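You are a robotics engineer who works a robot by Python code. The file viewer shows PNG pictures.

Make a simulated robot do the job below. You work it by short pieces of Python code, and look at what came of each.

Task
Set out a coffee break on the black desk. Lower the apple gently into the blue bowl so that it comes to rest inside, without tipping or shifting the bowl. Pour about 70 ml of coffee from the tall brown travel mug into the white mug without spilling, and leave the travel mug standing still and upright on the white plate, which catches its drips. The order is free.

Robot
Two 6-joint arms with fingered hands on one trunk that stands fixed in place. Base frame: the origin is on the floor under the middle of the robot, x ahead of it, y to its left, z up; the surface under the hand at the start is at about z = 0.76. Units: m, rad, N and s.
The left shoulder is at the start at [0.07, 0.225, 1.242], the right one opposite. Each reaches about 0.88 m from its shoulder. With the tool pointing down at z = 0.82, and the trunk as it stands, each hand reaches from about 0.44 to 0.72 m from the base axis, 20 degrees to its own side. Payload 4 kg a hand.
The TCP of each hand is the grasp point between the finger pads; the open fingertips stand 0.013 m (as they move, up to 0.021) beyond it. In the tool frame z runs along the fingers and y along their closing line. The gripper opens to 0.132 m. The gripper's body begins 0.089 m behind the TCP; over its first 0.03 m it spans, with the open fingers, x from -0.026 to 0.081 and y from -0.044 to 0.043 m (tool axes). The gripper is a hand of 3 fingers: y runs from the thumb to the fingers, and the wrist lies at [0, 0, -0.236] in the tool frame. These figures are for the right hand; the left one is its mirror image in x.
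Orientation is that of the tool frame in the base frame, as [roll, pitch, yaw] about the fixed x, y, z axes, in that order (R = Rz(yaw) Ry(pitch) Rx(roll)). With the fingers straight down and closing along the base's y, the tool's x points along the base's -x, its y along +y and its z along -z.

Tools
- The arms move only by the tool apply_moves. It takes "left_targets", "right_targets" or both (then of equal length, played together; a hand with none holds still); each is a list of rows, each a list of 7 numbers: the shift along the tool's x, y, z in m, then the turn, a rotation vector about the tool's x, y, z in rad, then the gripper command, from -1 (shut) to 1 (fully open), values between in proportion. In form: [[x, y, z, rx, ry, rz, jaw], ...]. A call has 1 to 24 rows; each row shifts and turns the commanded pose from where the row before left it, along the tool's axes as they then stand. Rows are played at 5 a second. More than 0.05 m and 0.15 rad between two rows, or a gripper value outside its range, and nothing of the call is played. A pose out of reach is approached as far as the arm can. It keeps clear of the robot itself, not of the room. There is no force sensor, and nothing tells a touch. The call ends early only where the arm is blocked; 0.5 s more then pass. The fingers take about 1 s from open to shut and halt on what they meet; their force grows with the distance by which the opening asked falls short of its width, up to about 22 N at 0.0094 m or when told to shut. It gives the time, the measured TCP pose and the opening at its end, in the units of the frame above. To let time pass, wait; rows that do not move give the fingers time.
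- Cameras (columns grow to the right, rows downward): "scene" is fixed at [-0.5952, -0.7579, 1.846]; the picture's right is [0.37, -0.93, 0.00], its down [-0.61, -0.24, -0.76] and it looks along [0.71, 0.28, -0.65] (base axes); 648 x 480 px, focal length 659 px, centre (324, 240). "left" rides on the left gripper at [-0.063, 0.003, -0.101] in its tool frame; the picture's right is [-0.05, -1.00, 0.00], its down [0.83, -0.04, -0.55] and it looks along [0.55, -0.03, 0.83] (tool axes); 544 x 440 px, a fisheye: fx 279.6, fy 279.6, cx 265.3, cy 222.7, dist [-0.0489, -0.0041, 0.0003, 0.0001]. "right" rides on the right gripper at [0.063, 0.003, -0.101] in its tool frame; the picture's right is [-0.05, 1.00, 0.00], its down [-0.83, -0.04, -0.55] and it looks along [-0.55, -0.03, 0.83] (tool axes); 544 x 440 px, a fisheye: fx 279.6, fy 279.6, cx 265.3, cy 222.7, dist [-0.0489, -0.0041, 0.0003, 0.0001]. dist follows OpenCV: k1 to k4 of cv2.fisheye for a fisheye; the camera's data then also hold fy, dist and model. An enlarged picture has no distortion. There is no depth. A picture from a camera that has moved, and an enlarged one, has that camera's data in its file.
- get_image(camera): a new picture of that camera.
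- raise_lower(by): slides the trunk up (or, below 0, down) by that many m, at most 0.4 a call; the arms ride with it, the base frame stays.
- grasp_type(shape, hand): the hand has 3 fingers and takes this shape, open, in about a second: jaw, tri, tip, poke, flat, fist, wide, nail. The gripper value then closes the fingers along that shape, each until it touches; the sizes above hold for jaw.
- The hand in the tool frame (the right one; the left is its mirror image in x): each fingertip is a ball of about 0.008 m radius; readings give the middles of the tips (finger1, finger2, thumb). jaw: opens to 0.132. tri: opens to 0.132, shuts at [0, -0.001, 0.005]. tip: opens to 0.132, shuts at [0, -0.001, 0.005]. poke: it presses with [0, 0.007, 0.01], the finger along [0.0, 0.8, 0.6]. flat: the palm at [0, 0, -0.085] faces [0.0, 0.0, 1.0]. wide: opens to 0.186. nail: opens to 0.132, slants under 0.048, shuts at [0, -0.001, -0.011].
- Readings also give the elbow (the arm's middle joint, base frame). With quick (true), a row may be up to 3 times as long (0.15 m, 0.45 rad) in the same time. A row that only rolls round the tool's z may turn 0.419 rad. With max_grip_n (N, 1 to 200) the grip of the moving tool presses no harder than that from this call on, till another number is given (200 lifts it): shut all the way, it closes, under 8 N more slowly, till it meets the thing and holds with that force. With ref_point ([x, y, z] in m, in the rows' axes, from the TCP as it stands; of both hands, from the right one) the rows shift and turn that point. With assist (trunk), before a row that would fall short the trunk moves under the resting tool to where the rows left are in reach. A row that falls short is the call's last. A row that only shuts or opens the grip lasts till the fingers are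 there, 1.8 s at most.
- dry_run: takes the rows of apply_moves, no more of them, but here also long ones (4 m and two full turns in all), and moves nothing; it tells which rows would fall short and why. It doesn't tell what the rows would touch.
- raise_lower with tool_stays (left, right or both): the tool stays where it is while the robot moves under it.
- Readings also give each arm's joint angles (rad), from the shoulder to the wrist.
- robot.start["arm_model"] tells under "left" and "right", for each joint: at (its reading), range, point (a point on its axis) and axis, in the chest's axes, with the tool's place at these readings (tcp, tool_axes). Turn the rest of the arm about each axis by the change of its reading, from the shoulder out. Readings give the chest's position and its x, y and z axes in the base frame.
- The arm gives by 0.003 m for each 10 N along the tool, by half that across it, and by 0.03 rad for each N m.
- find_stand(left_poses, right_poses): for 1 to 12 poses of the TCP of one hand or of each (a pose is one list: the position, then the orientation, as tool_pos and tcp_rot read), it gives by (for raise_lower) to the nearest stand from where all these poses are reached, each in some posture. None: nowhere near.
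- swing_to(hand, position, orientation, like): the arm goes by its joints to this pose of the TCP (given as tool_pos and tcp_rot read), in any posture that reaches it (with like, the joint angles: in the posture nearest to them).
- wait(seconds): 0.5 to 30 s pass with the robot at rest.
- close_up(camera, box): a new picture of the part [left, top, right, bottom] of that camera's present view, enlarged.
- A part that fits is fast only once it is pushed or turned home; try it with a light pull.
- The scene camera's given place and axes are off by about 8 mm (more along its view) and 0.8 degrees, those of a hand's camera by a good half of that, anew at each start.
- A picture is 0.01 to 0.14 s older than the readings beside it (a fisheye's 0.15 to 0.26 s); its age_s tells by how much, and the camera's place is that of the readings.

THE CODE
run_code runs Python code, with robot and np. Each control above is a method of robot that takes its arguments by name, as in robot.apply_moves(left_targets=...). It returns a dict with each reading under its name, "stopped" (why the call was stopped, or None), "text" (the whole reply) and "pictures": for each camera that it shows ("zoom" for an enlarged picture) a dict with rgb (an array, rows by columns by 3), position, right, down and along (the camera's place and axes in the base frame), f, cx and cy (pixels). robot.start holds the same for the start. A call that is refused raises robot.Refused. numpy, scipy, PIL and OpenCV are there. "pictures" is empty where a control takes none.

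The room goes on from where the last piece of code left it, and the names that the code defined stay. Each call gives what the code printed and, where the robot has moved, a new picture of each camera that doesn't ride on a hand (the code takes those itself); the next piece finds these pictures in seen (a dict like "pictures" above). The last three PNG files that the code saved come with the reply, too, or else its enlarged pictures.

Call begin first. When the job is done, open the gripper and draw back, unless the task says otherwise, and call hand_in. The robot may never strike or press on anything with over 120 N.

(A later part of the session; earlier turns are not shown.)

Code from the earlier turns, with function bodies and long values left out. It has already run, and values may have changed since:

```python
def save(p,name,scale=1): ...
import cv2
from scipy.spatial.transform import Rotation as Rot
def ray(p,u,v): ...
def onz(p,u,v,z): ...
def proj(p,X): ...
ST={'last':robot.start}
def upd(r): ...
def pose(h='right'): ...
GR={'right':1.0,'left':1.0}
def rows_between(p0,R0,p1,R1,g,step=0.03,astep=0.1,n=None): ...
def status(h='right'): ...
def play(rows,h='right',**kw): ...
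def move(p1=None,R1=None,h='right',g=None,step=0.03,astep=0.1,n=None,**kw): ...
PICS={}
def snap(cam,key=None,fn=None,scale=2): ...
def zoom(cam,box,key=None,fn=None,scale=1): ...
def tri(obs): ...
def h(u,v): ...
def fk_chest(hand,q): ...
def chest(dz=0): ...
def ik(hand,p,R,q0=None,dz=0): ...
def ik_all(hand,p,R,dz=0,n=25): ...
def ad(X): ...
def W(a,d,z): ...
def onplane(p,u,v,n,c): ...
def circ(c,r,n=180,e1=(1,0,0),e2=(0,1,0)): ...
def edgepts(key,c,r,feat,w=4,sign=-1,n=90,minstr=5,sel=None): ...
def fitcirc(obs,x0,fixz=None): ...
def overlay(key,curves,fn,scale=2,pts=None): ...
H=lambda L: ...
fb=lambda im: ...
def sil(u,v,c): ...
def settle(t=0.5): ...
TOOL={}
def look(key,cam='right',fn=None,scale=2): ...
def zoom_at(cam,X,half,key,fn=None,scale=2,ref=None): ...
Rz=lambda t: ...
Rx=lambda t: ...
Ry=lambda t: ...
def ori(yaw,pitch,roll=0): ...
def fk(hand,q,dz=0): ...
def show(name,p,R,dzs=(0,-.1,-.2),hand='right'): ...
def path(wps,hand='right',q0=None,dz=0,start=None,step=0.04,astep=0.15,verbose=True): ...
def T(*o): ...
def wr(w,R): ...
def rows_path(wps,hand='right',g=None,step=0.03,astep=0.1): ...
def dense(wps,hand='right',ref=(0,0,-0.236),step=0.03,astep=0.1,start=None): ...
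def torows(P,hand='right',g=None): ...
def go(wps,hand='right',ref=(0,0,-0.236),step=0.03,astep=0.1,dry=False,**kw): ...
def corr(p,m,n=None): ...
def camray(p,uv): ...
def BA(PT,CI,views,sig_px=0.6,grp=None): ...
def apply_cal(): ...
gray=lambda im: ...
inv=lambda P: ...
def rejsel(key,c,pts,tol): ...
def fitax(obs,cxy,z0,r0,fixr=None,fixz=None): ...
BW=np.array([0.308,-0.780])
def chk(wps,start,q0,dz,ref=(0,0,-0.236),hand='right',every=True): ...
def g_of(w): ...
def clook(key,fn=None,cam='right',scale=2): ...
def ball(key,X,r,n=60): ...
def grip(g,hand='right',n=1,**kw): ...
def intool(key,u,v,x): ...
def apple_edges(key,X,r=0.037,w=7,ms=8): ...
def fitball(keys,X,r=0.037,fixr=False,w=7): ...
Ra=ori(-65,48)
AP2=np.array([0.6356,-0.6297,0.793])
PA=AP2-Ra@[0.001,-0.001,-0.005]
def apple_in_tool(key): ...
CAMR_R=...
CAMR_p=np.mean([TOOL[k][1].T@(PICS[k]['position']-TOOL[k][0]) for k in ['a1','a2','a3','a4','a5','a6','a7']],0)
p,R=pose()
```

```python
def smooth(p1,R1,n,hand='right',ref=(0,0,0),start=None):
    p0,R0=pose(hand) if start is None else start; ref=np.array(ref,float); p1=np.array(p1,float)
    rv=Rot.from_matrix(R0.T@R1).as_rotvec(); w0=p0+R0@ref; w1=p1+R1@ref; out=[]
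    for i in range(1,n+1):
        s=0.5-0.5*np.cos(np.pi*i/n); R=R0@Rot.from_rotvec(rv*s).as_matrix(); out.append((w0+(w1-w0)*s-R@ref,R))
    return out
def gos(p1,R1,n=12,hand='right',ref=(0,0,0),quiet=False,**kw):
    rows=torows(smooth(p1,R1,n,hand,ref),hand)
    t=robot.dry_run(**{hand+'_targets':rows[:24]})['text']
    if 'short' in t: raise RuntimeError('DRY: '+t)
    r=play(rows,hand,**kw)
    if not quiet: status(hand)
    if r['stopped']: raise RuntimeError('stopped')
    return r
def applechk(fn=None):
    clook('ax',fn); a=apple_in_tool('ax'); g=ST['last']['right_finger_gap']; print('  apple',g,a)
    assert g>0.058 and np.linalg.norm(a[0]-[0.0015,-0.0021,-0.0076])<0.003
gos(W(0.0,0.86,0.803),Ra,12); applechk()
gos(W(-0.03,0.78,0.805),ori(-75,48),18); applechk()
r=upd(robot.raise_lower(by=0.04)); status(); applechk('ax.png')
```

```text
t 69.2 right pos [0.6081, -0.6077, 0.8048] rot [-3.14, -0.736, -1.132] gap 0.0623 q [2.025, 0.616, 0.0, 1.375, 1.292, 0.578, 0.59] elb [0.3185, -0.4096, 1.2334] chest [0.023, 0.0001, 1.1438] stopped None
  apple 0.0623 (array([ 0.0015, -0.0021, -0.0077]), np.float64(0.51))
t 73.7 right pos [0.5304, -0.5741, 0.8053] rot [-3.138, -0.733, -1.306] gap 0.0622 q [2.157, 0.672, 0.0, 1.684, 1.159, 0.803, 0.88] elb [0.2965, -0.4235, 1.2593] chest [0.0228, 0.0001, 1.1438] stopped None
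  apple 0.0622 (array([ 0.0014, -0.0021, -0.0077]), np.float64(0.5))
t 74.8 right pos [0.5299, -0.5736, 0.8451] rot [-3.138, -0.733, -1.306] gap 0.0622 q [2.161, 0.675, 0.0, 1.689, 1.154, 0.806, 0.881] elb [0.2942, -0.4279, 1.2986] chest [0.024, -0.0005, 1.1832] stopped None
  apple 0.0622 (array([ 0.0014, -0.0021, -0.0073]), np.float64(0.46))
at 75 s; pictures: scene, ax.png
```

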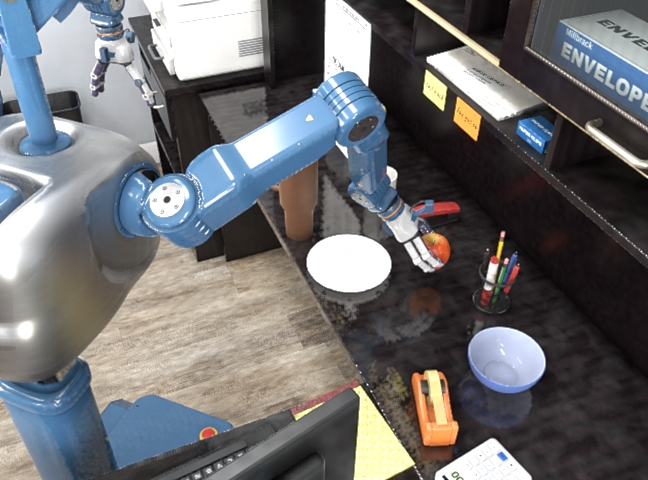

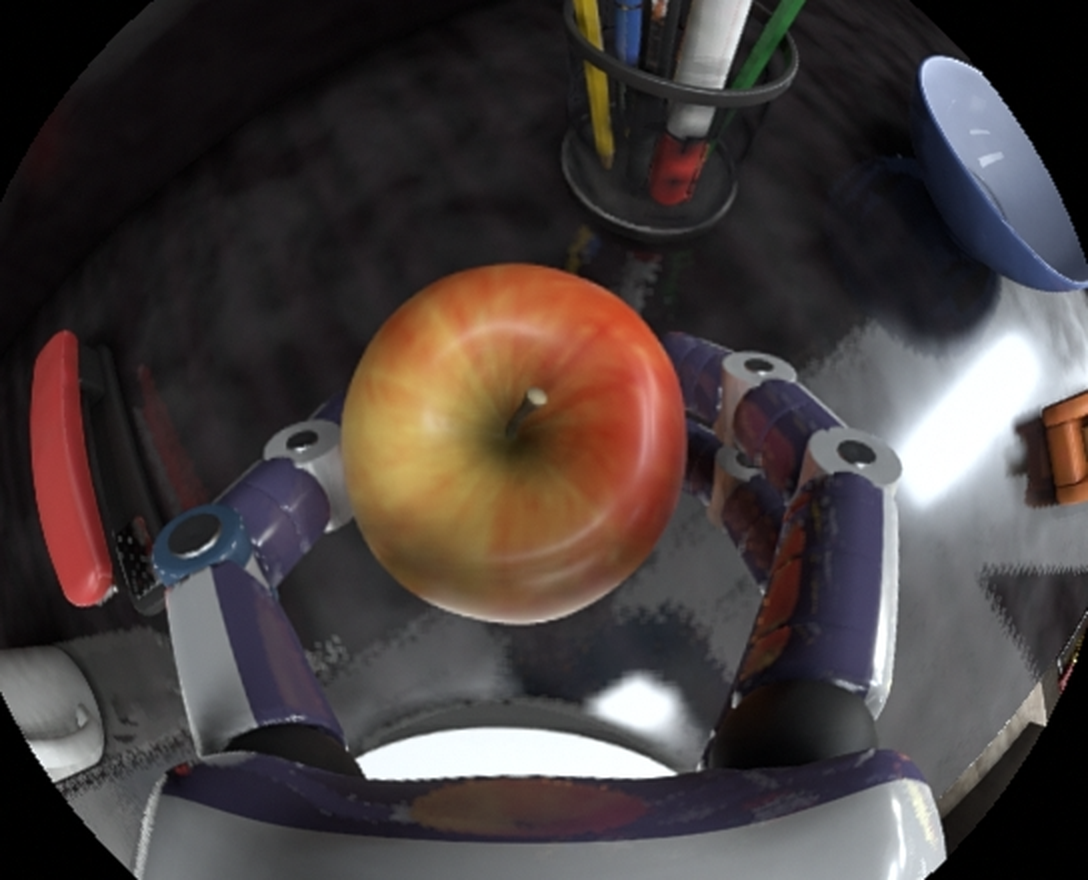

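```python
r=upd(robot.raise_lower(by=0.11,tool_stays='right')); status(); applechk()
gos(W(-0.10,0.735,0.845),ori(-100,50),16); applechk()
gos(W(-0.19,0.735,0.875),ori(-120,56),16); applechk('ax1.png')
Rb=ori(-120,67)
ap_t=np.array([0.0015,-0.002,-0.0075]); fwd=np.array([np.cos(np.radians(-120)),np.sin(np.radians(-120)),0])
Pb=np.r_[BW,0]+0.003*fwd-Rb@ap_t; print(Pb)
gos([Pb[0],Pb[1],0.874],Rb,20); applechk('ax2.png')
PICS['ab1']=PICS['ax'];TOOL['ab1']=TOOL['ax']
overlay('ab1',[circ([*BW,.827],.0745)],'ax2.png')
```

```text
t 77.0 right pos [0.5294, -0.5749, 0.8452] rot [-3.139, -0.731, -1.306] gap 0.0622 q [1.798, 0.541, 0.0, 1.475, 1.101, 0.651, 1.127] elb [0.3453, -0.3902, 1.3234] chest [0.0249, -0.0003, 1.2898] stopped None
  apple 0.0622 (array([ 0.0014, -0.0021, -0.0077]), np.float64(0.49))
t 81.3 right pos [0.4507, -0.5913, 0.8452] rot [-3.136, -0.703, -1.753] gap 0.0623 q [1.819, 0.602, 0.0, 1.487, 1.471, 0.759, 1.131] elb [0.335, -0.4105, 1.3259] chest [0.0249, -0.0003, 1.2898] stopped None
  apple 0.0623 (array([ 0.0015, -0.0024, -0.0083]), np.float64(0.45))
t 84.8 right pos [0.3848, -0.6532, 0.8735] rot [3.136, -0.594, -2.085] gap 0.0619 q [1.993, 0.915, 0.0, 1.433, 1.653, 0.862, 0.916] elb [0.2605, -0.4779, 1.3457] chest [0.0248, -0.0003, 1.2898] stopped None
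  apple 0.0619 (array([ 0.0015, -0.0025, -0.0083]), np.float64(0.45))
[ 0.30399309 -0.78294018 -0.00748988]
t 89.8 right pos [0.3028, -0.7816, 0.8736] rot [3.133, -0.406, -2.096] gap 0.0619 q [2.122, 1.321, 0.0, 1.105, 1.792, 0.808, 0.262] elb [0.1553, -0.5375, 1.3067] chest [0.0248, -0.0004, 1.2898] stopped None
  apple 0.0619 (array([ 0.0013, -0.0024, -0.0082]), np.float64(0.43))
at 90 s; pictures: scene, ax1.png, ax2.png
```

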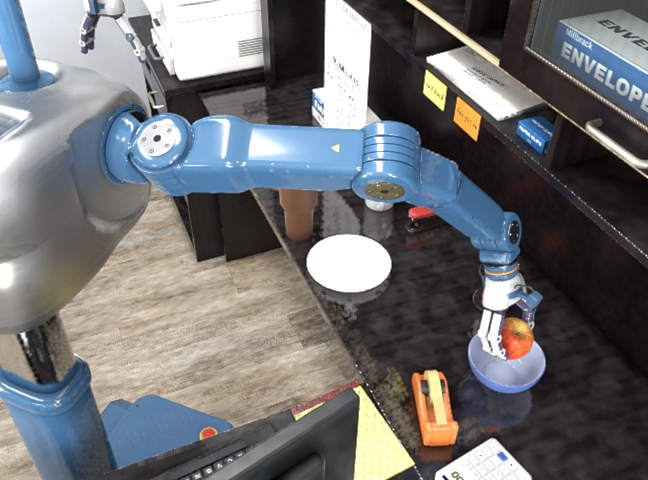

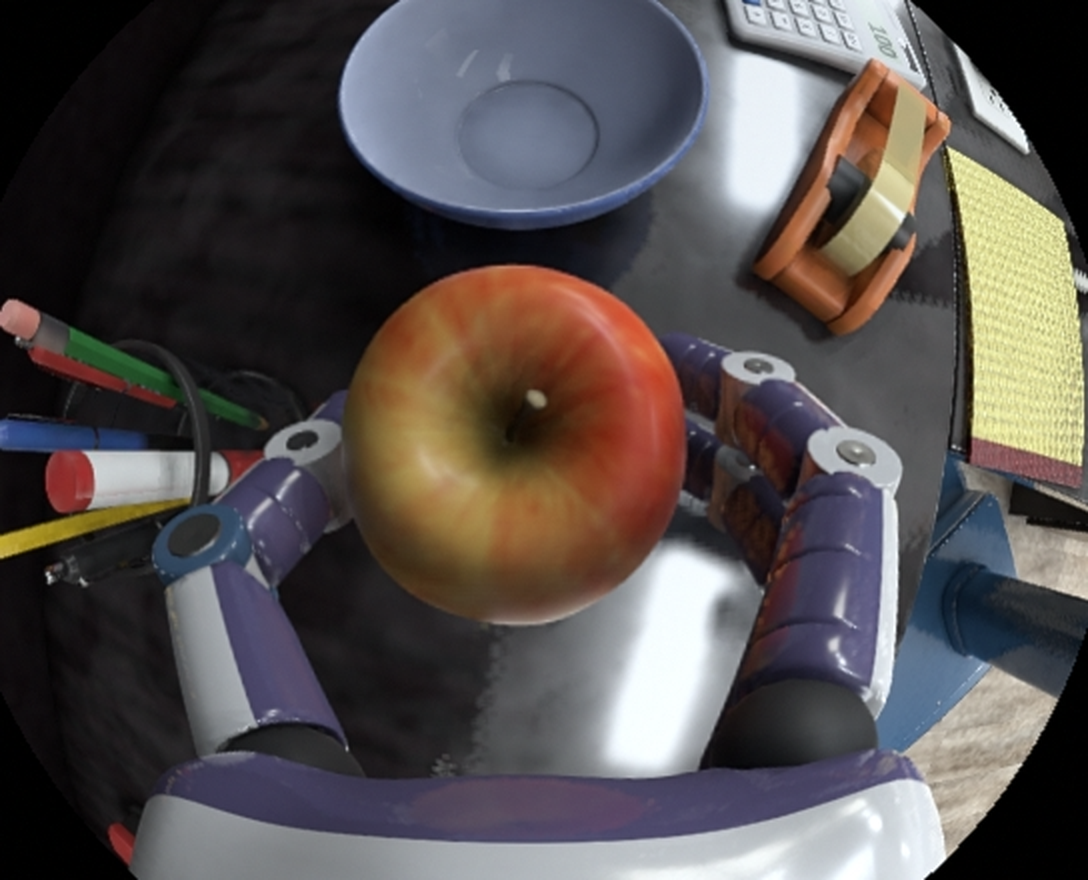

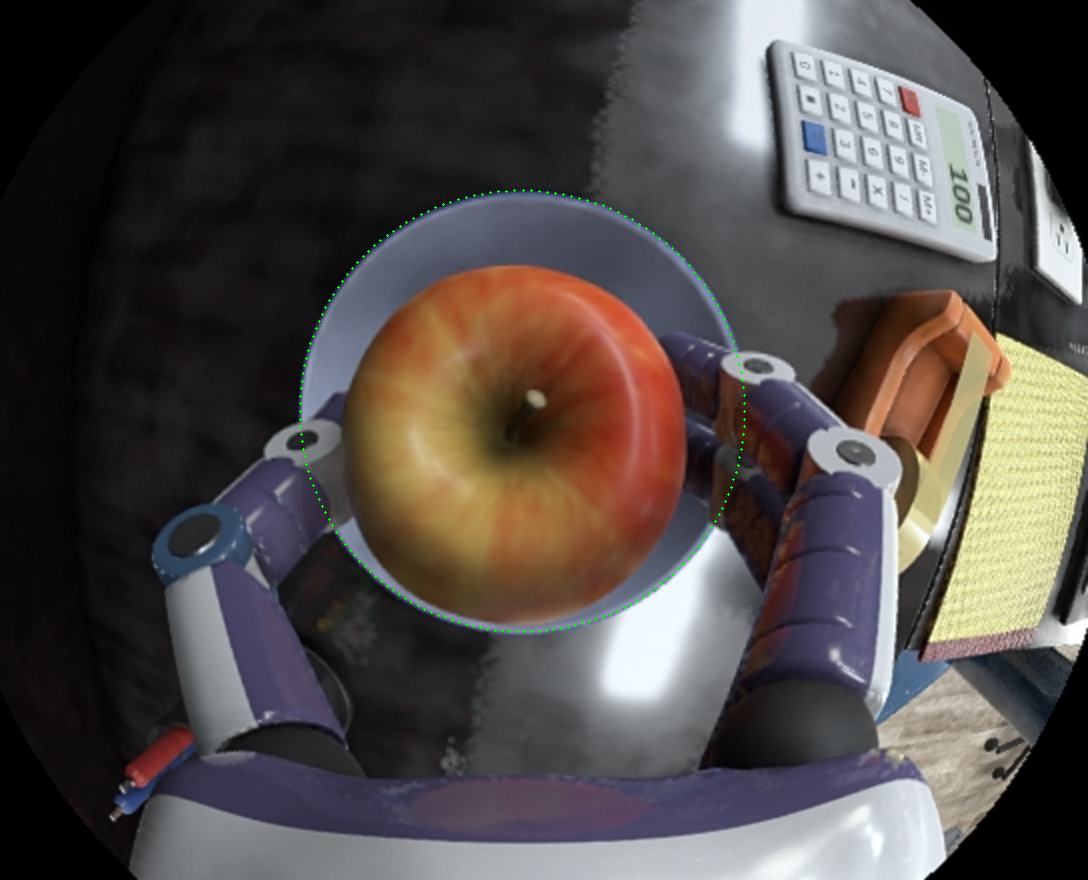

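```python
def rimfit(key,c,r,w=4,ms=10):
    P=edgepts(key,c,r,lambda im:im[...,2],w=w,minstr=ms); return fitcirc({key:P},[*c,r],fixz=c[2]),len(P)
print(rimfit('ab1',[*BW,.827],.0745))
Pb2=Pb[:2]-0.001*Rb[:2,1]
gos([*Pb2,0.835],Rb,10); applechk()
gos([*Pb2,0.807],Rb,12); settle(); status(); applechk()
overlay('ax',[circ([*BW,.827],.0745)],'ax2.png')
zoom('scene',[457,315,557,405],'zbowl2','o2.png',2)
```

```text
((array([ 0.30796565, -0.77918394,  0.827     ,  0.07482273]), np.float64(0.18727052585414705)), 61)
t 92.0 right pos [0.3052, -0.7832, 0.8364] rot [-3.135, -0.391, -2.099] gap 0.062 q [1.791, 1.171, 0.0, 0.995, 2.194, 0.613, 0.124] elb [0.2007, -0.5241, 1.2858] chest [0.0245, -0.0005, 1.2898] stopped None
  apple 0.062 (array([ 0.0013, -0.0023, -0.0082]), np.float64(0.47))
t 94.8 right pos [0.3055, -0.7836, 0.8062] rot [-3.141, -0.403, -2.095] gap 0.062 q [1.548, 1.059, 0.0, 0.874, 2.522, 0.552, -0.019] elb [0.2268, -0.5057, 1.2572] chest [0.0248, -0.0004, 1.2898] stopped None
t 95.3 right pos [0.3053, -0.7837, 0.8063] rot [-3.141, -0.403, -2.095] gap 0.062 q [1.548, 1.061, 0.0, 0.874, 2.522, 0.552, -0.019] elb [0.2268, -0.5057, 1.2572] chest [0.0247, -0.0004, 1.2898] stopped None
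  apple 0.062 (array([ 0.0012, -0.0023, -0.0082]), np.float64(0.49))
at 95 s; pictures: scene, ax2.png, o2.png
```

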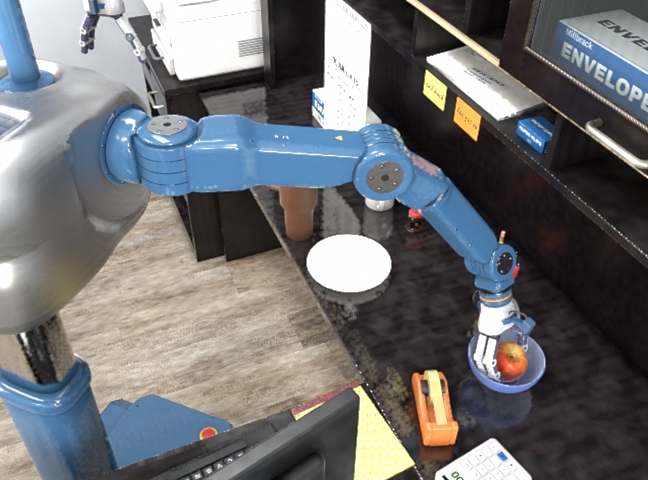

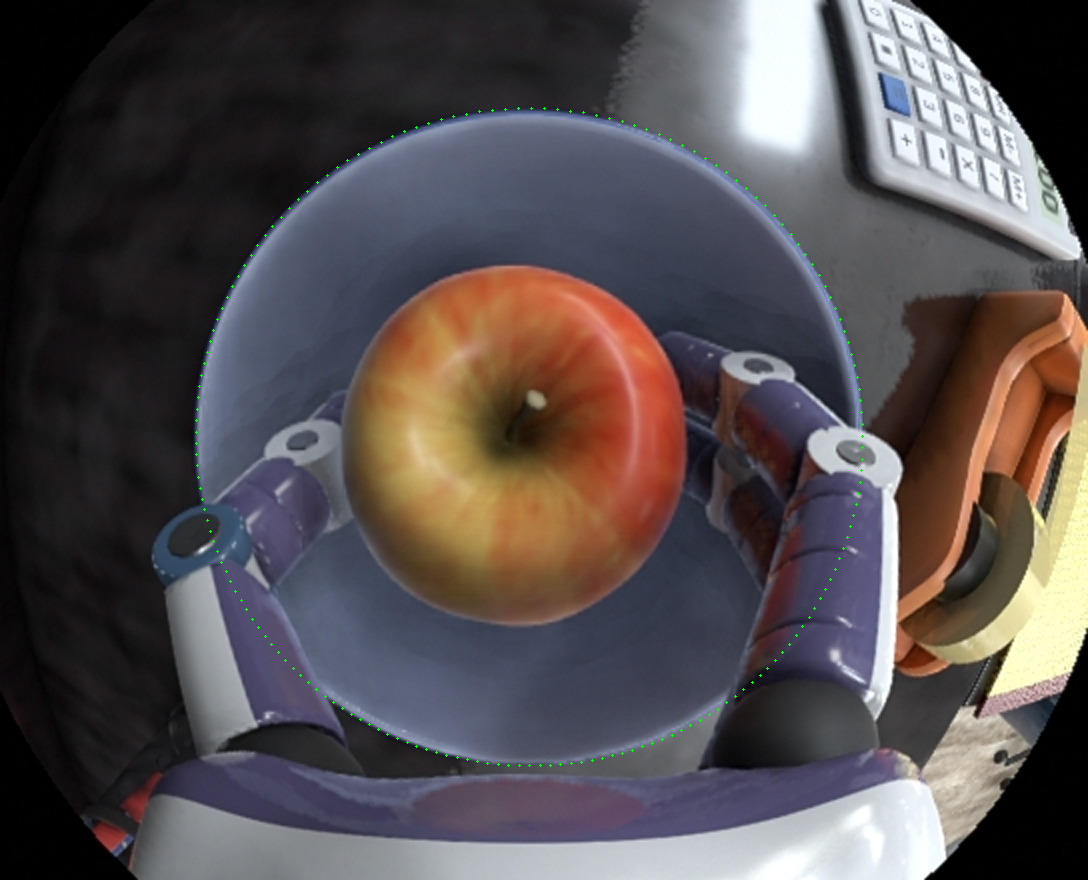

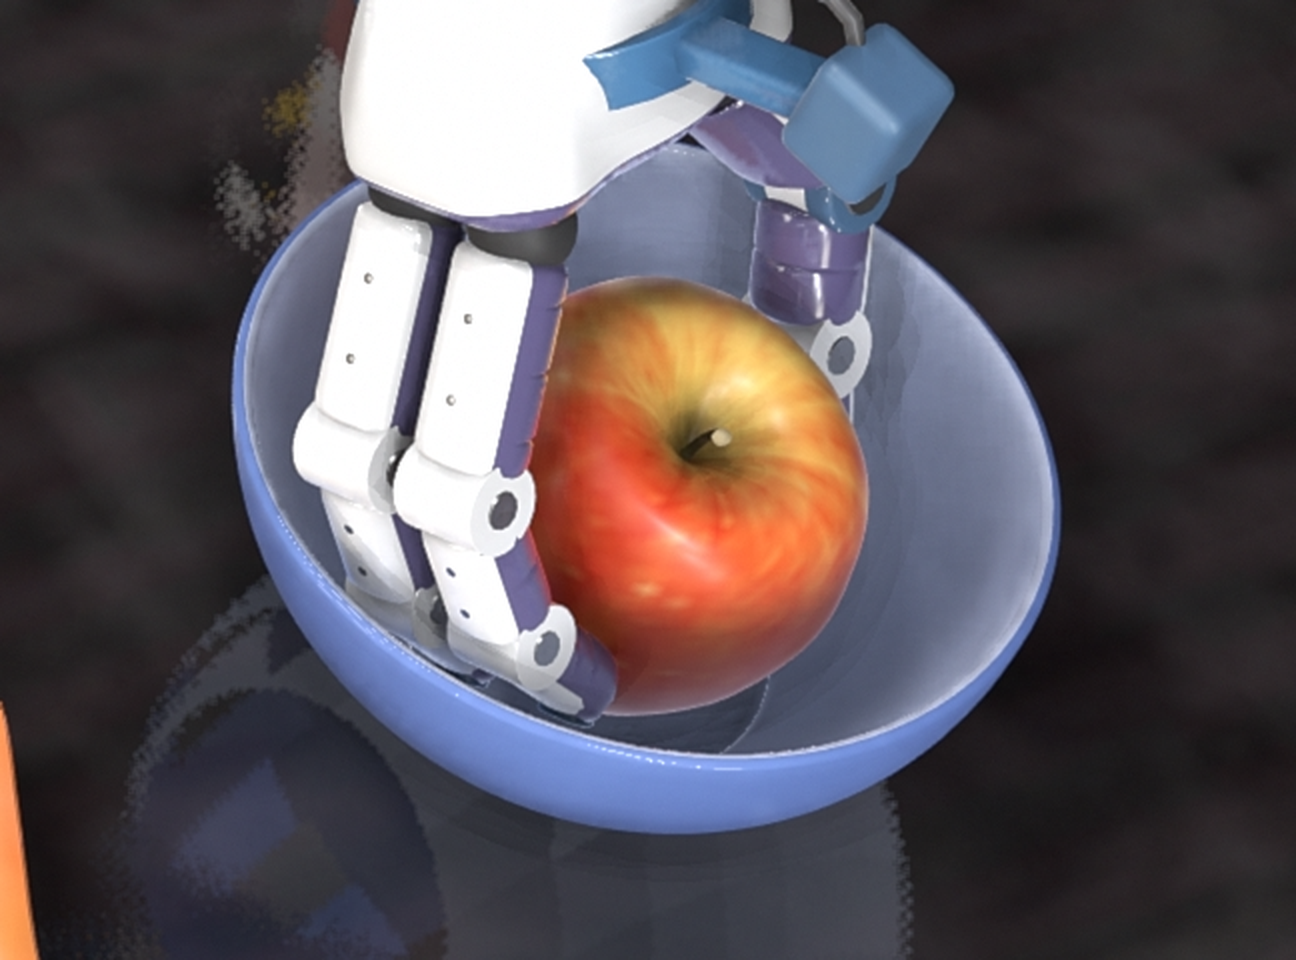

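```python
def rel(dp=(0,0,0),n=1,hand='right',g=None,**kw):
    p,R=pose(hand); 
    if g is not None: GR[hand]=g
    d=R.T@np.array(dp,float)/n
    return play([[float(d[0]),float(d[1]),float(d[2]),0,0,0,float(GR[hand])]]*n,hand,**kw)
def shift(a,b,box):
    x0,y0,x1,y1=box; A=cv2.cvtColor(np.ascontiguousarray(a['rgb']).astype(np.uint8),cv2.COLOR_RGB2GRAY).astype(np.float32)[y0:y1,x0:x1]; B=cv2.cvtColor(np.ascontiguousarray(b['rgb']).astype(np.uint8),cv2.COLOR_RGB2GRAY).astype(np.float32)[y0:y1,x0:x1]
    M=np.eye(2,3,dtype=np.float32)
    try: cc,M=cv2.findTransformECC(A,B,M,cv2.MOTION_TRANSLATION,(3,100,1e-6),None,5)
    except Exception as e: return None
    return M[:,2].round(2)
bx=[225,175,295,245]
za0=zoom('right',bx); zb0=PICS['zbowl2']
for i in range(7):
    rel((0,0,-0.0015)); settle(0.5)
    z_=zoom('right',bx); zb_=zoom('scene',[457,315,557,405]); clook('ax')
    s=shift(za0,z_,(180,130,380,350)); sb=shift(zb0,zb_,(440,150,560,380))
    rf=rimfit('ax',[*BW,.827],.0745)[0][0]; 
    print(i,ST['last']['right_tool_pos'],ST['last']['right_finger_gap'],'apple px',s,'bowl px',sb,'rim r',rf[3].round(5))
    if np.linalg.norm(s)>1.2 or np.linalg.norm(sb)>0.7: break
save(zb_,'o2.png',2)
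```

```text
0 [0.3075, -0.7846, 0.8047] 0.0618 apple px [-4.02 13.48] bowl px [-0.02 -0.01] rim r 0.07453
at 97 s; pictures: scene, o2.png
```

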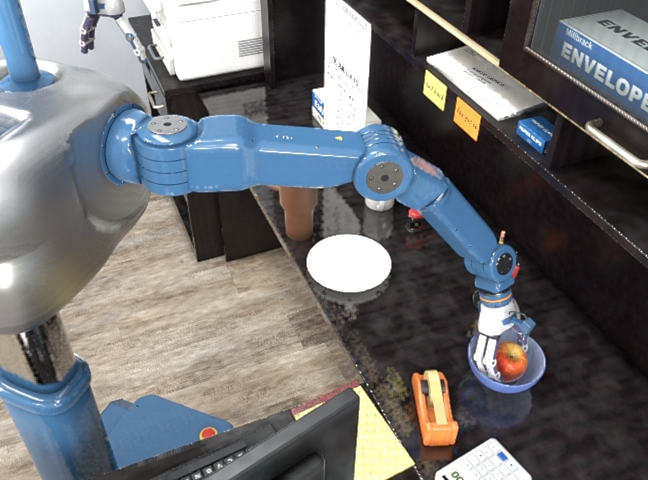

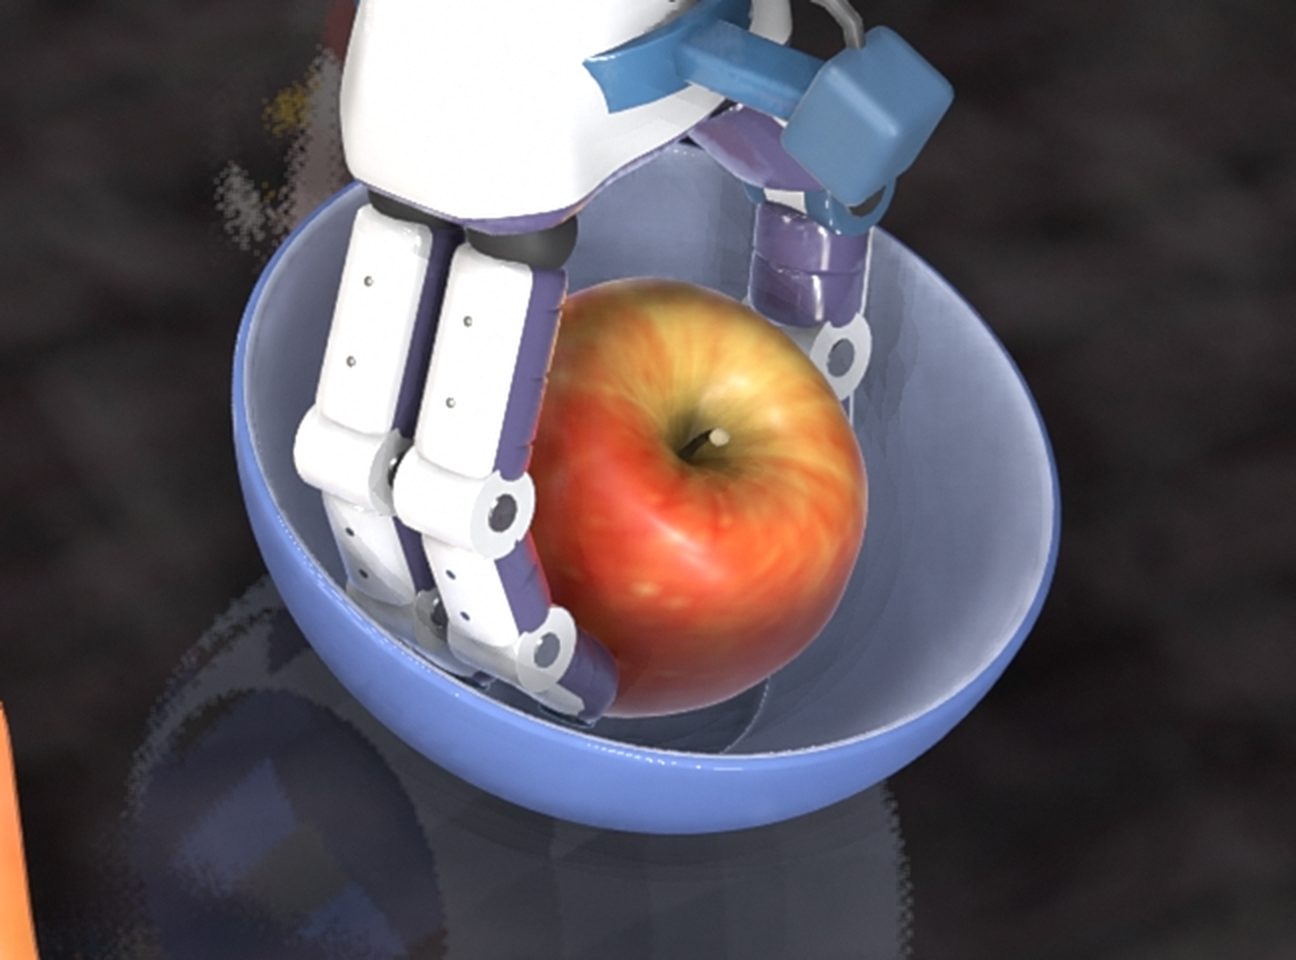

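```python
print('prev: apple',shift(zb0,zb_,(320,170,410,320)),'hand',shift(zb0,zb_,(165,110,270,250)))
zb1=zb_; za1=z_
rel((0,0,-0.001)); settle(0.5)
z_=zoom('right',bx); zb_=zoom('scene',[457,315,557,405]); clook('ax','ax.png')
print(ST['last']['right_tool_pos'],ST['last']['right_finger_gap'],'apple in hand',shift(za1,z_,(180,130,380,350)),'apple in scene',shift(zb1,zb_,(320,170,410,320)),'hand',shift(zb1,zb_,(165,110,270,250)),'bowl',shift(zb0,zb_,(440,150,560,380)))
print(apple_in_tool('ax'),ST['last']['right_fingertips'])
```

```text
prev: apple [-0.86 -0.11] hand [-0.07  1.39]
[0.3064, -0.7857, 0.8041] 0.0618 apple in hand [0.05 0.15] apple in scene [1.24 2.44] hand [1.35 2.71] bowl [ 0.04 -0.  ]
(array([ 0.001 , -0.0025, -0.0083]), np.float64(0.5)) [[0.0118, 0.0349, 0.005], [-0.0119, 0.0366, 0.0046], [-0.0003, -0.0428, 0.0044]]
at 98 s; pictures: scene, ax.png
```

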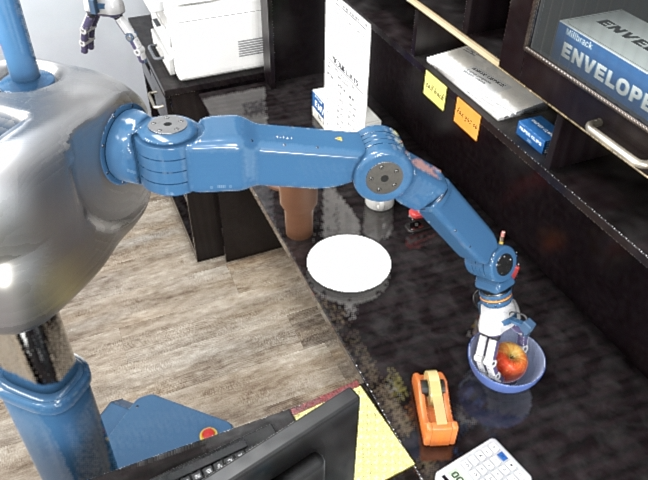

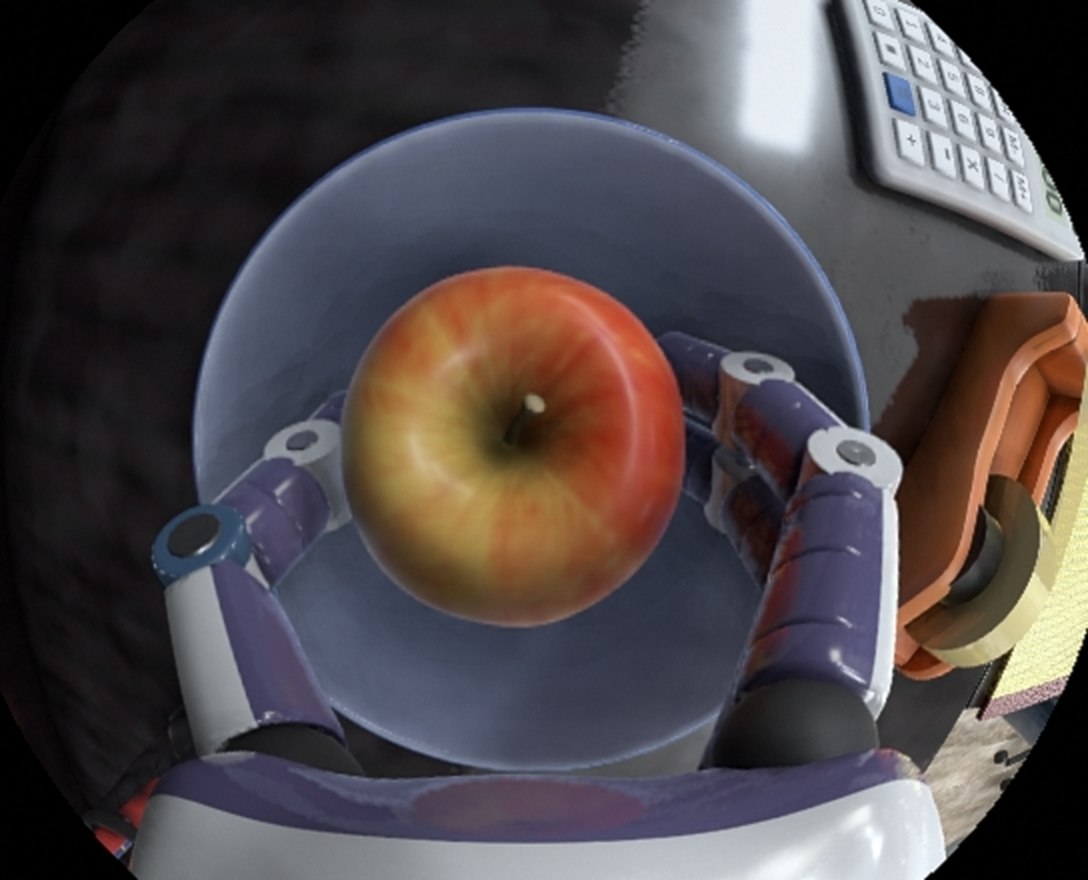

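```python
for i in range(4):
    zb1=zb_; za1=z_
    rel((0,0,-0.0015)); settle(0.5)
    z_=zoom('right',bx); zb_=zoom('scene',[457,315,557,405])
    s=shift(za1,z_,(180,130,380,350)); sa=shift(zb1,zb_,(320,170,410,320)); sb=shift(zb0,zb_,(440,150,560,380))
    print(ST['last']['right_tool_pos'],ST['last']['right_finger_gap'],'in hand',s,'in scene',sa,'hand',shift(zb1,zb_,(165,110,270,250)),'bowl',sb)
    if np.linalg.norm(s)>1.2 or np.linalg.norm(sb)>0.5 or sa[1]<1.2: break
save(zb_,'o2.png',2)
```

```text
[0.3058, -0.7863, 0.8029] 0.0618 in hand [-0.05  0.13] in scene [-1.44  2.51] hand [-1.42  2.78] bowl [ 0.01 -0.  ]
[0.3064, -0.7852, 0.801] 0.0618 in hand [-0.    0.03] in scene [-2.09  0.42] hand [-1.93  0.57] bowl [-0.03 -0.04]
at 100 s; pictures: scene, o2.png
```

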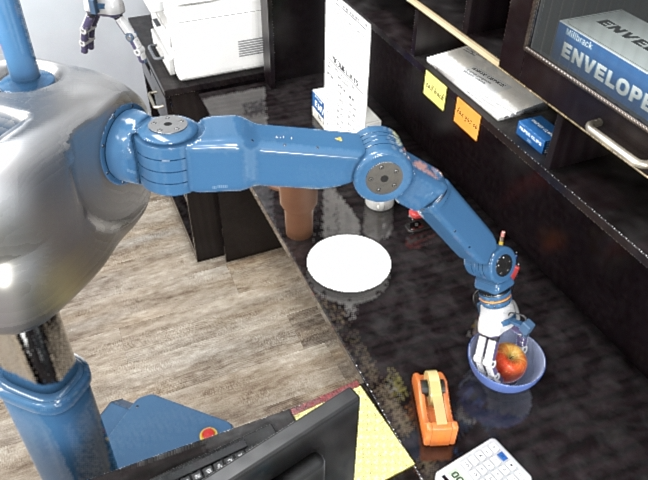

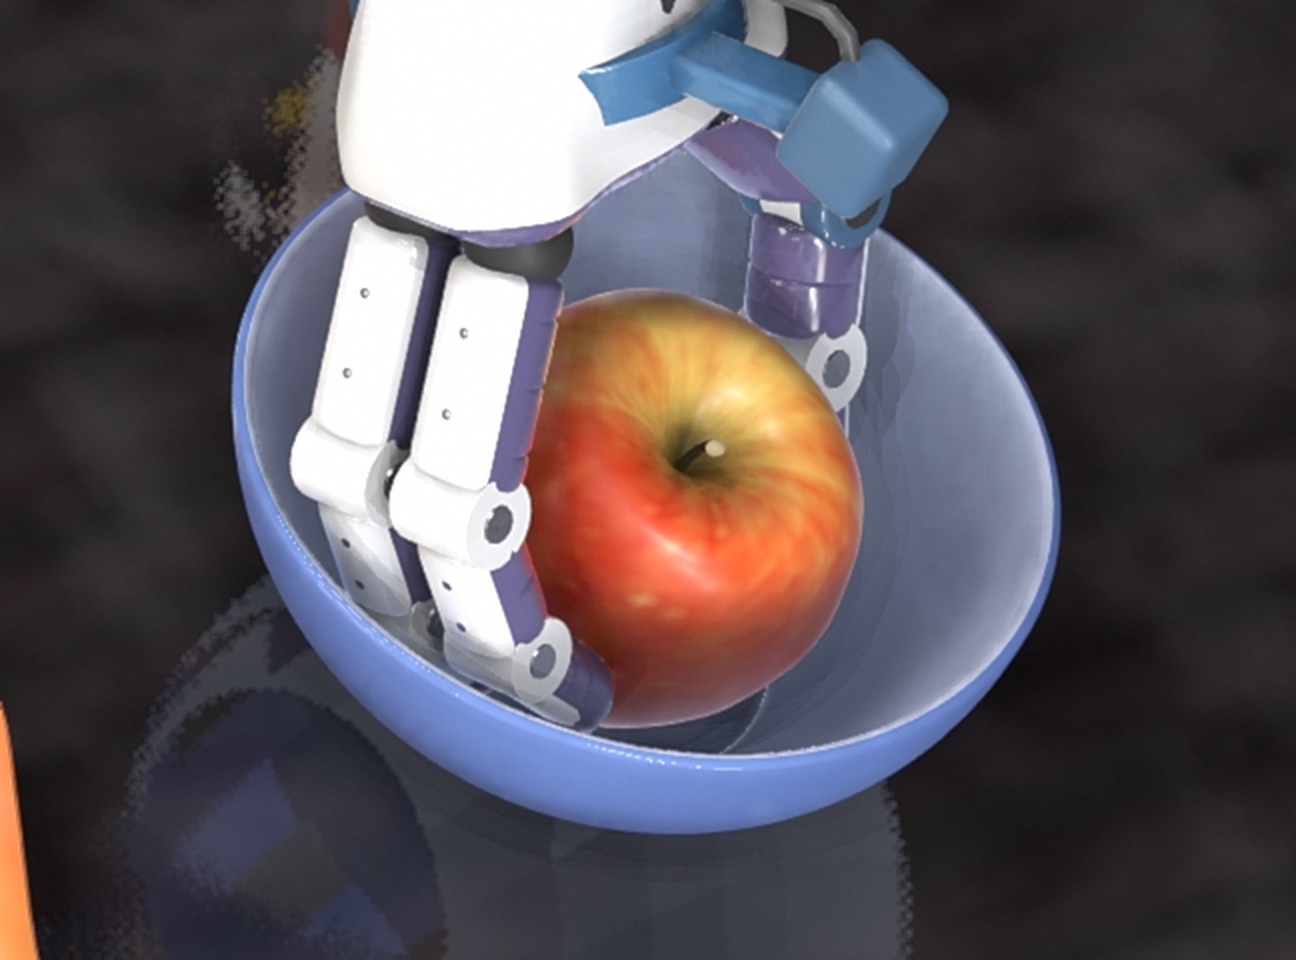

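```python
for i in range(3):
    zb1=zb_; za1=z_
    rel((0,0,-0.0015)); settle(0.5)
    z_=zoom('right',bx); zb_=zoom('scene',[457,315,557,405])
    s=shift(za1,z_,(180,130,380,350)); sa=shift(zb1,zb_,(320,170,410,320)); sb=shift(zb0,zb_,(440,150,560,380))
    print(ST['last']['right_tool_pos'],ST['last']['right_finger_gap'],'in hand',s,'in scene',sa,'hand',shift(zb1,zb_,(165,110,270,250)),'bowl',sb)
    if np.linalg.norm(s)>0.8 or np.linalg.norm(sb)>0.5: break
save(zb_,'o2.png',2)
```

```text
[0.3047, -0.784, 0.8011] 0.0618 in hand [-0.1   4.11] in scene [-1.71  3.36] hand [-1.6   3.85] bowl [-0.04 -0.06]
at 101 s; pictures: scene, o2.png
```

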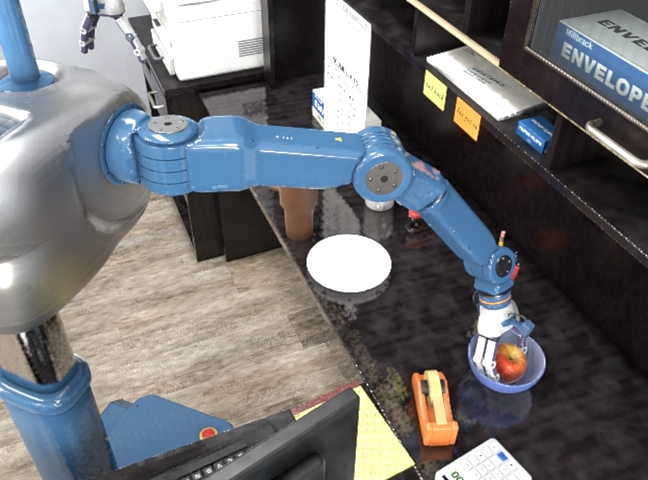

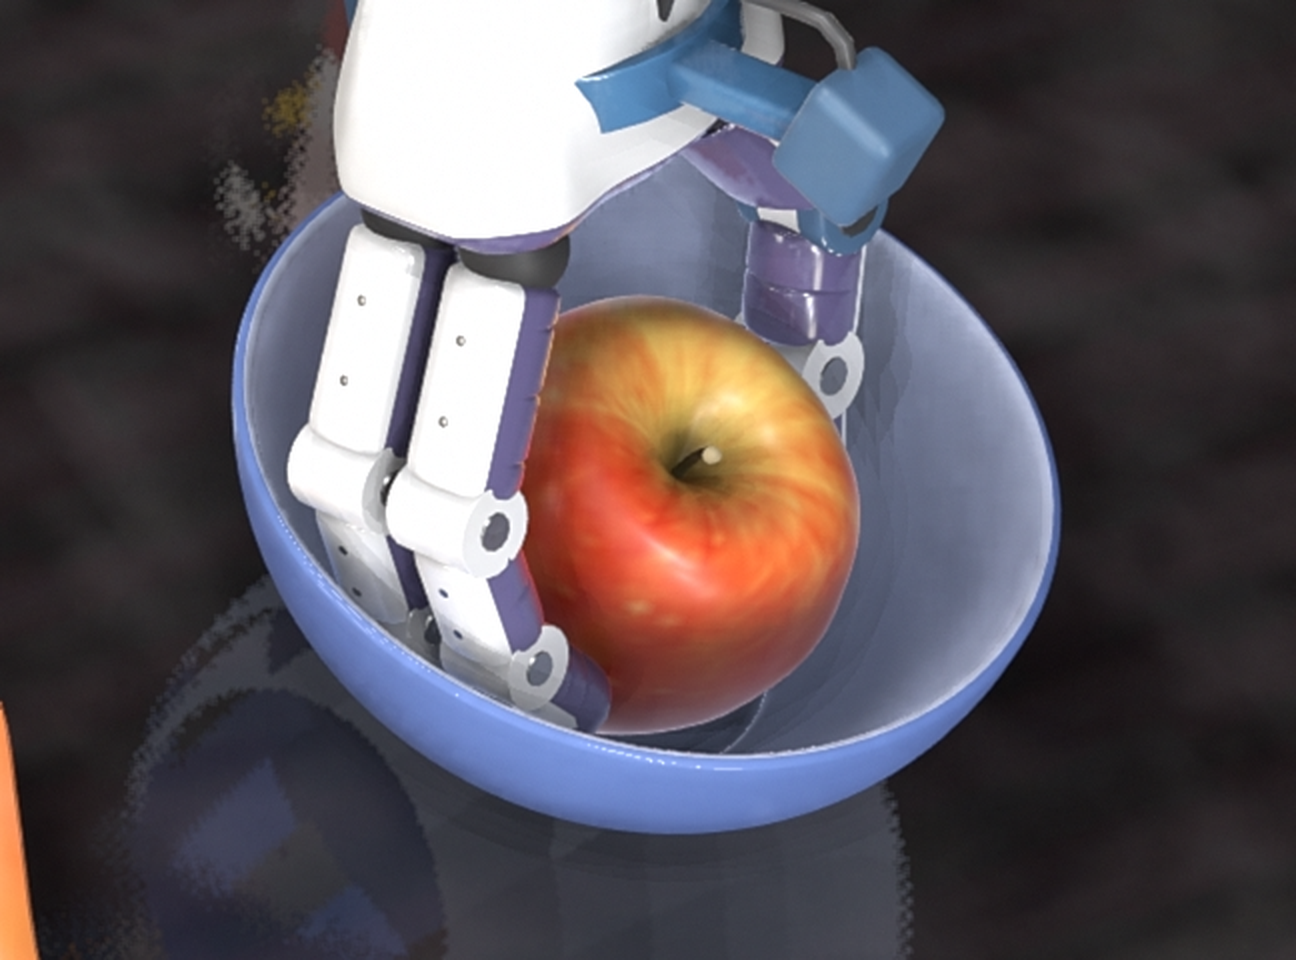

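```python
for i in range(1):
    zb1=zb_; za1=z_
    rel((0,0,-0.0013)); settle(0.5)
    z_=zoom('right',bx); zb_=zoom('scene',[457,315,557,405])
    s=shift(za1,z_,(180,130,380,350)); sa=shift(zb1,zb_,(320,170,410,320)); sb=shift(zb0,zb_,(440,150,560,380))
    print(ST['last']['right_tool_pos'],ST['last']['right_finger_gap'],'in hand',s,'in scene',sa,'hand',shift(zb1,zb_,(165,110,270,250)),'bowl',sb)
clook('ax','ax.png');print(apple_in_tool('ax'))
```

```text
[0.3051, -0.7841, 0.8006] 0.0618 in hand [ 0.35 14.26] in scene [ 0.03 -0.49] hand [0.99 0.81] bowl [ 0.01 -0.04]
(array([ 0.0007, -0.0025, -0.0084]), np.float64(0.47))
at 102 s; pictures: scene, ax.png
```

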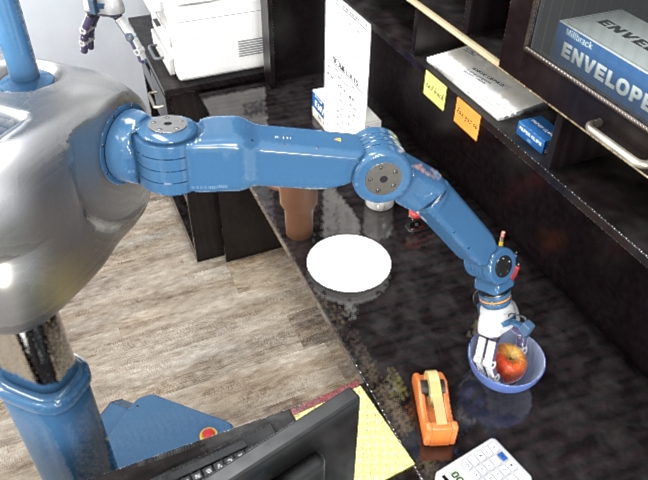

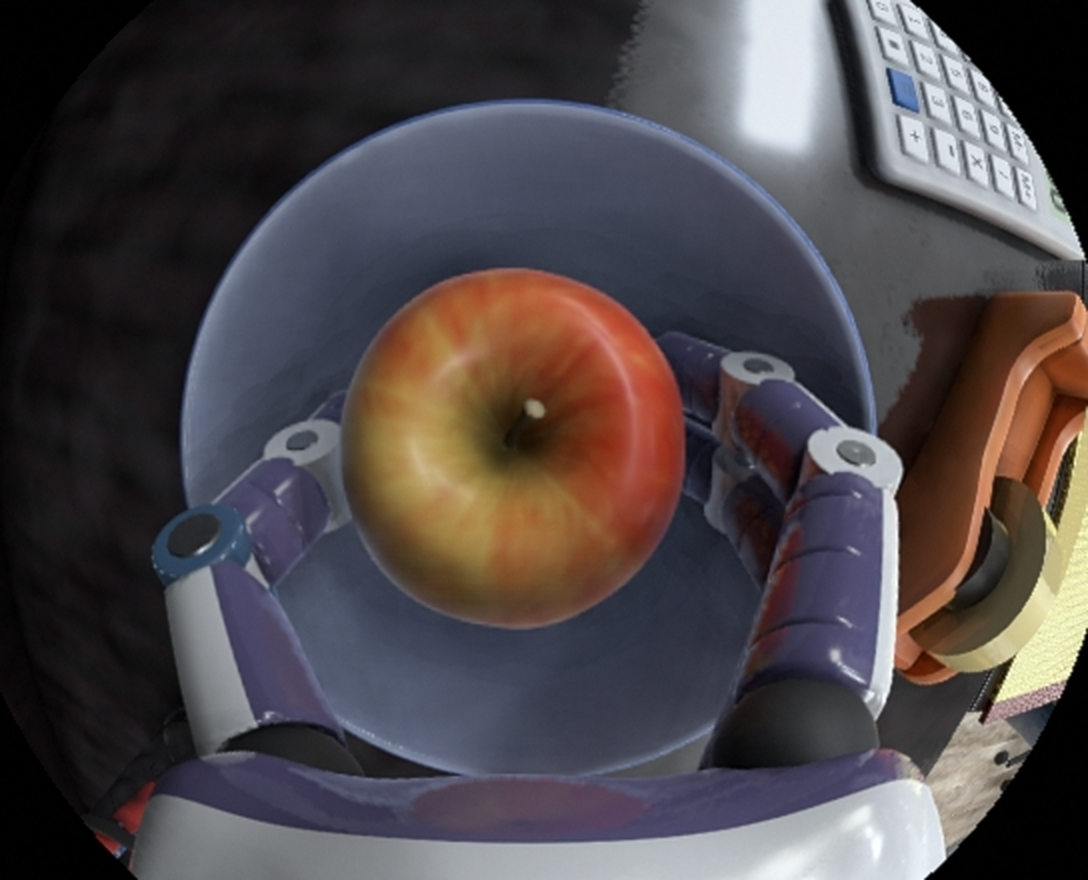

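```python
grip(g_of(0.072),n=3); settle(1.0)
zb_=zoom('scene',[457,315,557,405],fn='o2.png',scale=2); print('bowl',shift(zb0,zb_,(440,150,560,380)))
clook('ax','ax.png');print(apple_in_tool('ax'))
```

```text
t 103.5 right pos [0.3054, -0.7849, 0.7993] rot [-3.141, -0.401, -2.095] gap 0.0706 q [1.492, 1.038, 0.0, 0.841, 2.608, 0.543, -0.063] elb [0.2299, -0.5017, 1.2465] chest [0.0243, -0.0005, 1.2902] stopped None
[[0.0124, 0.0385, 0.0045], [-0.0121, 0.0408, 0.0045], [0.0002, -0.0466, 0.0045]]
bowl [ 0.66 -0.21]
(array([-0.0064, -0.0025, -0.0056]), np.float64(0.43))
at 105 s; pictures: scene, o2.png, ax.png
```

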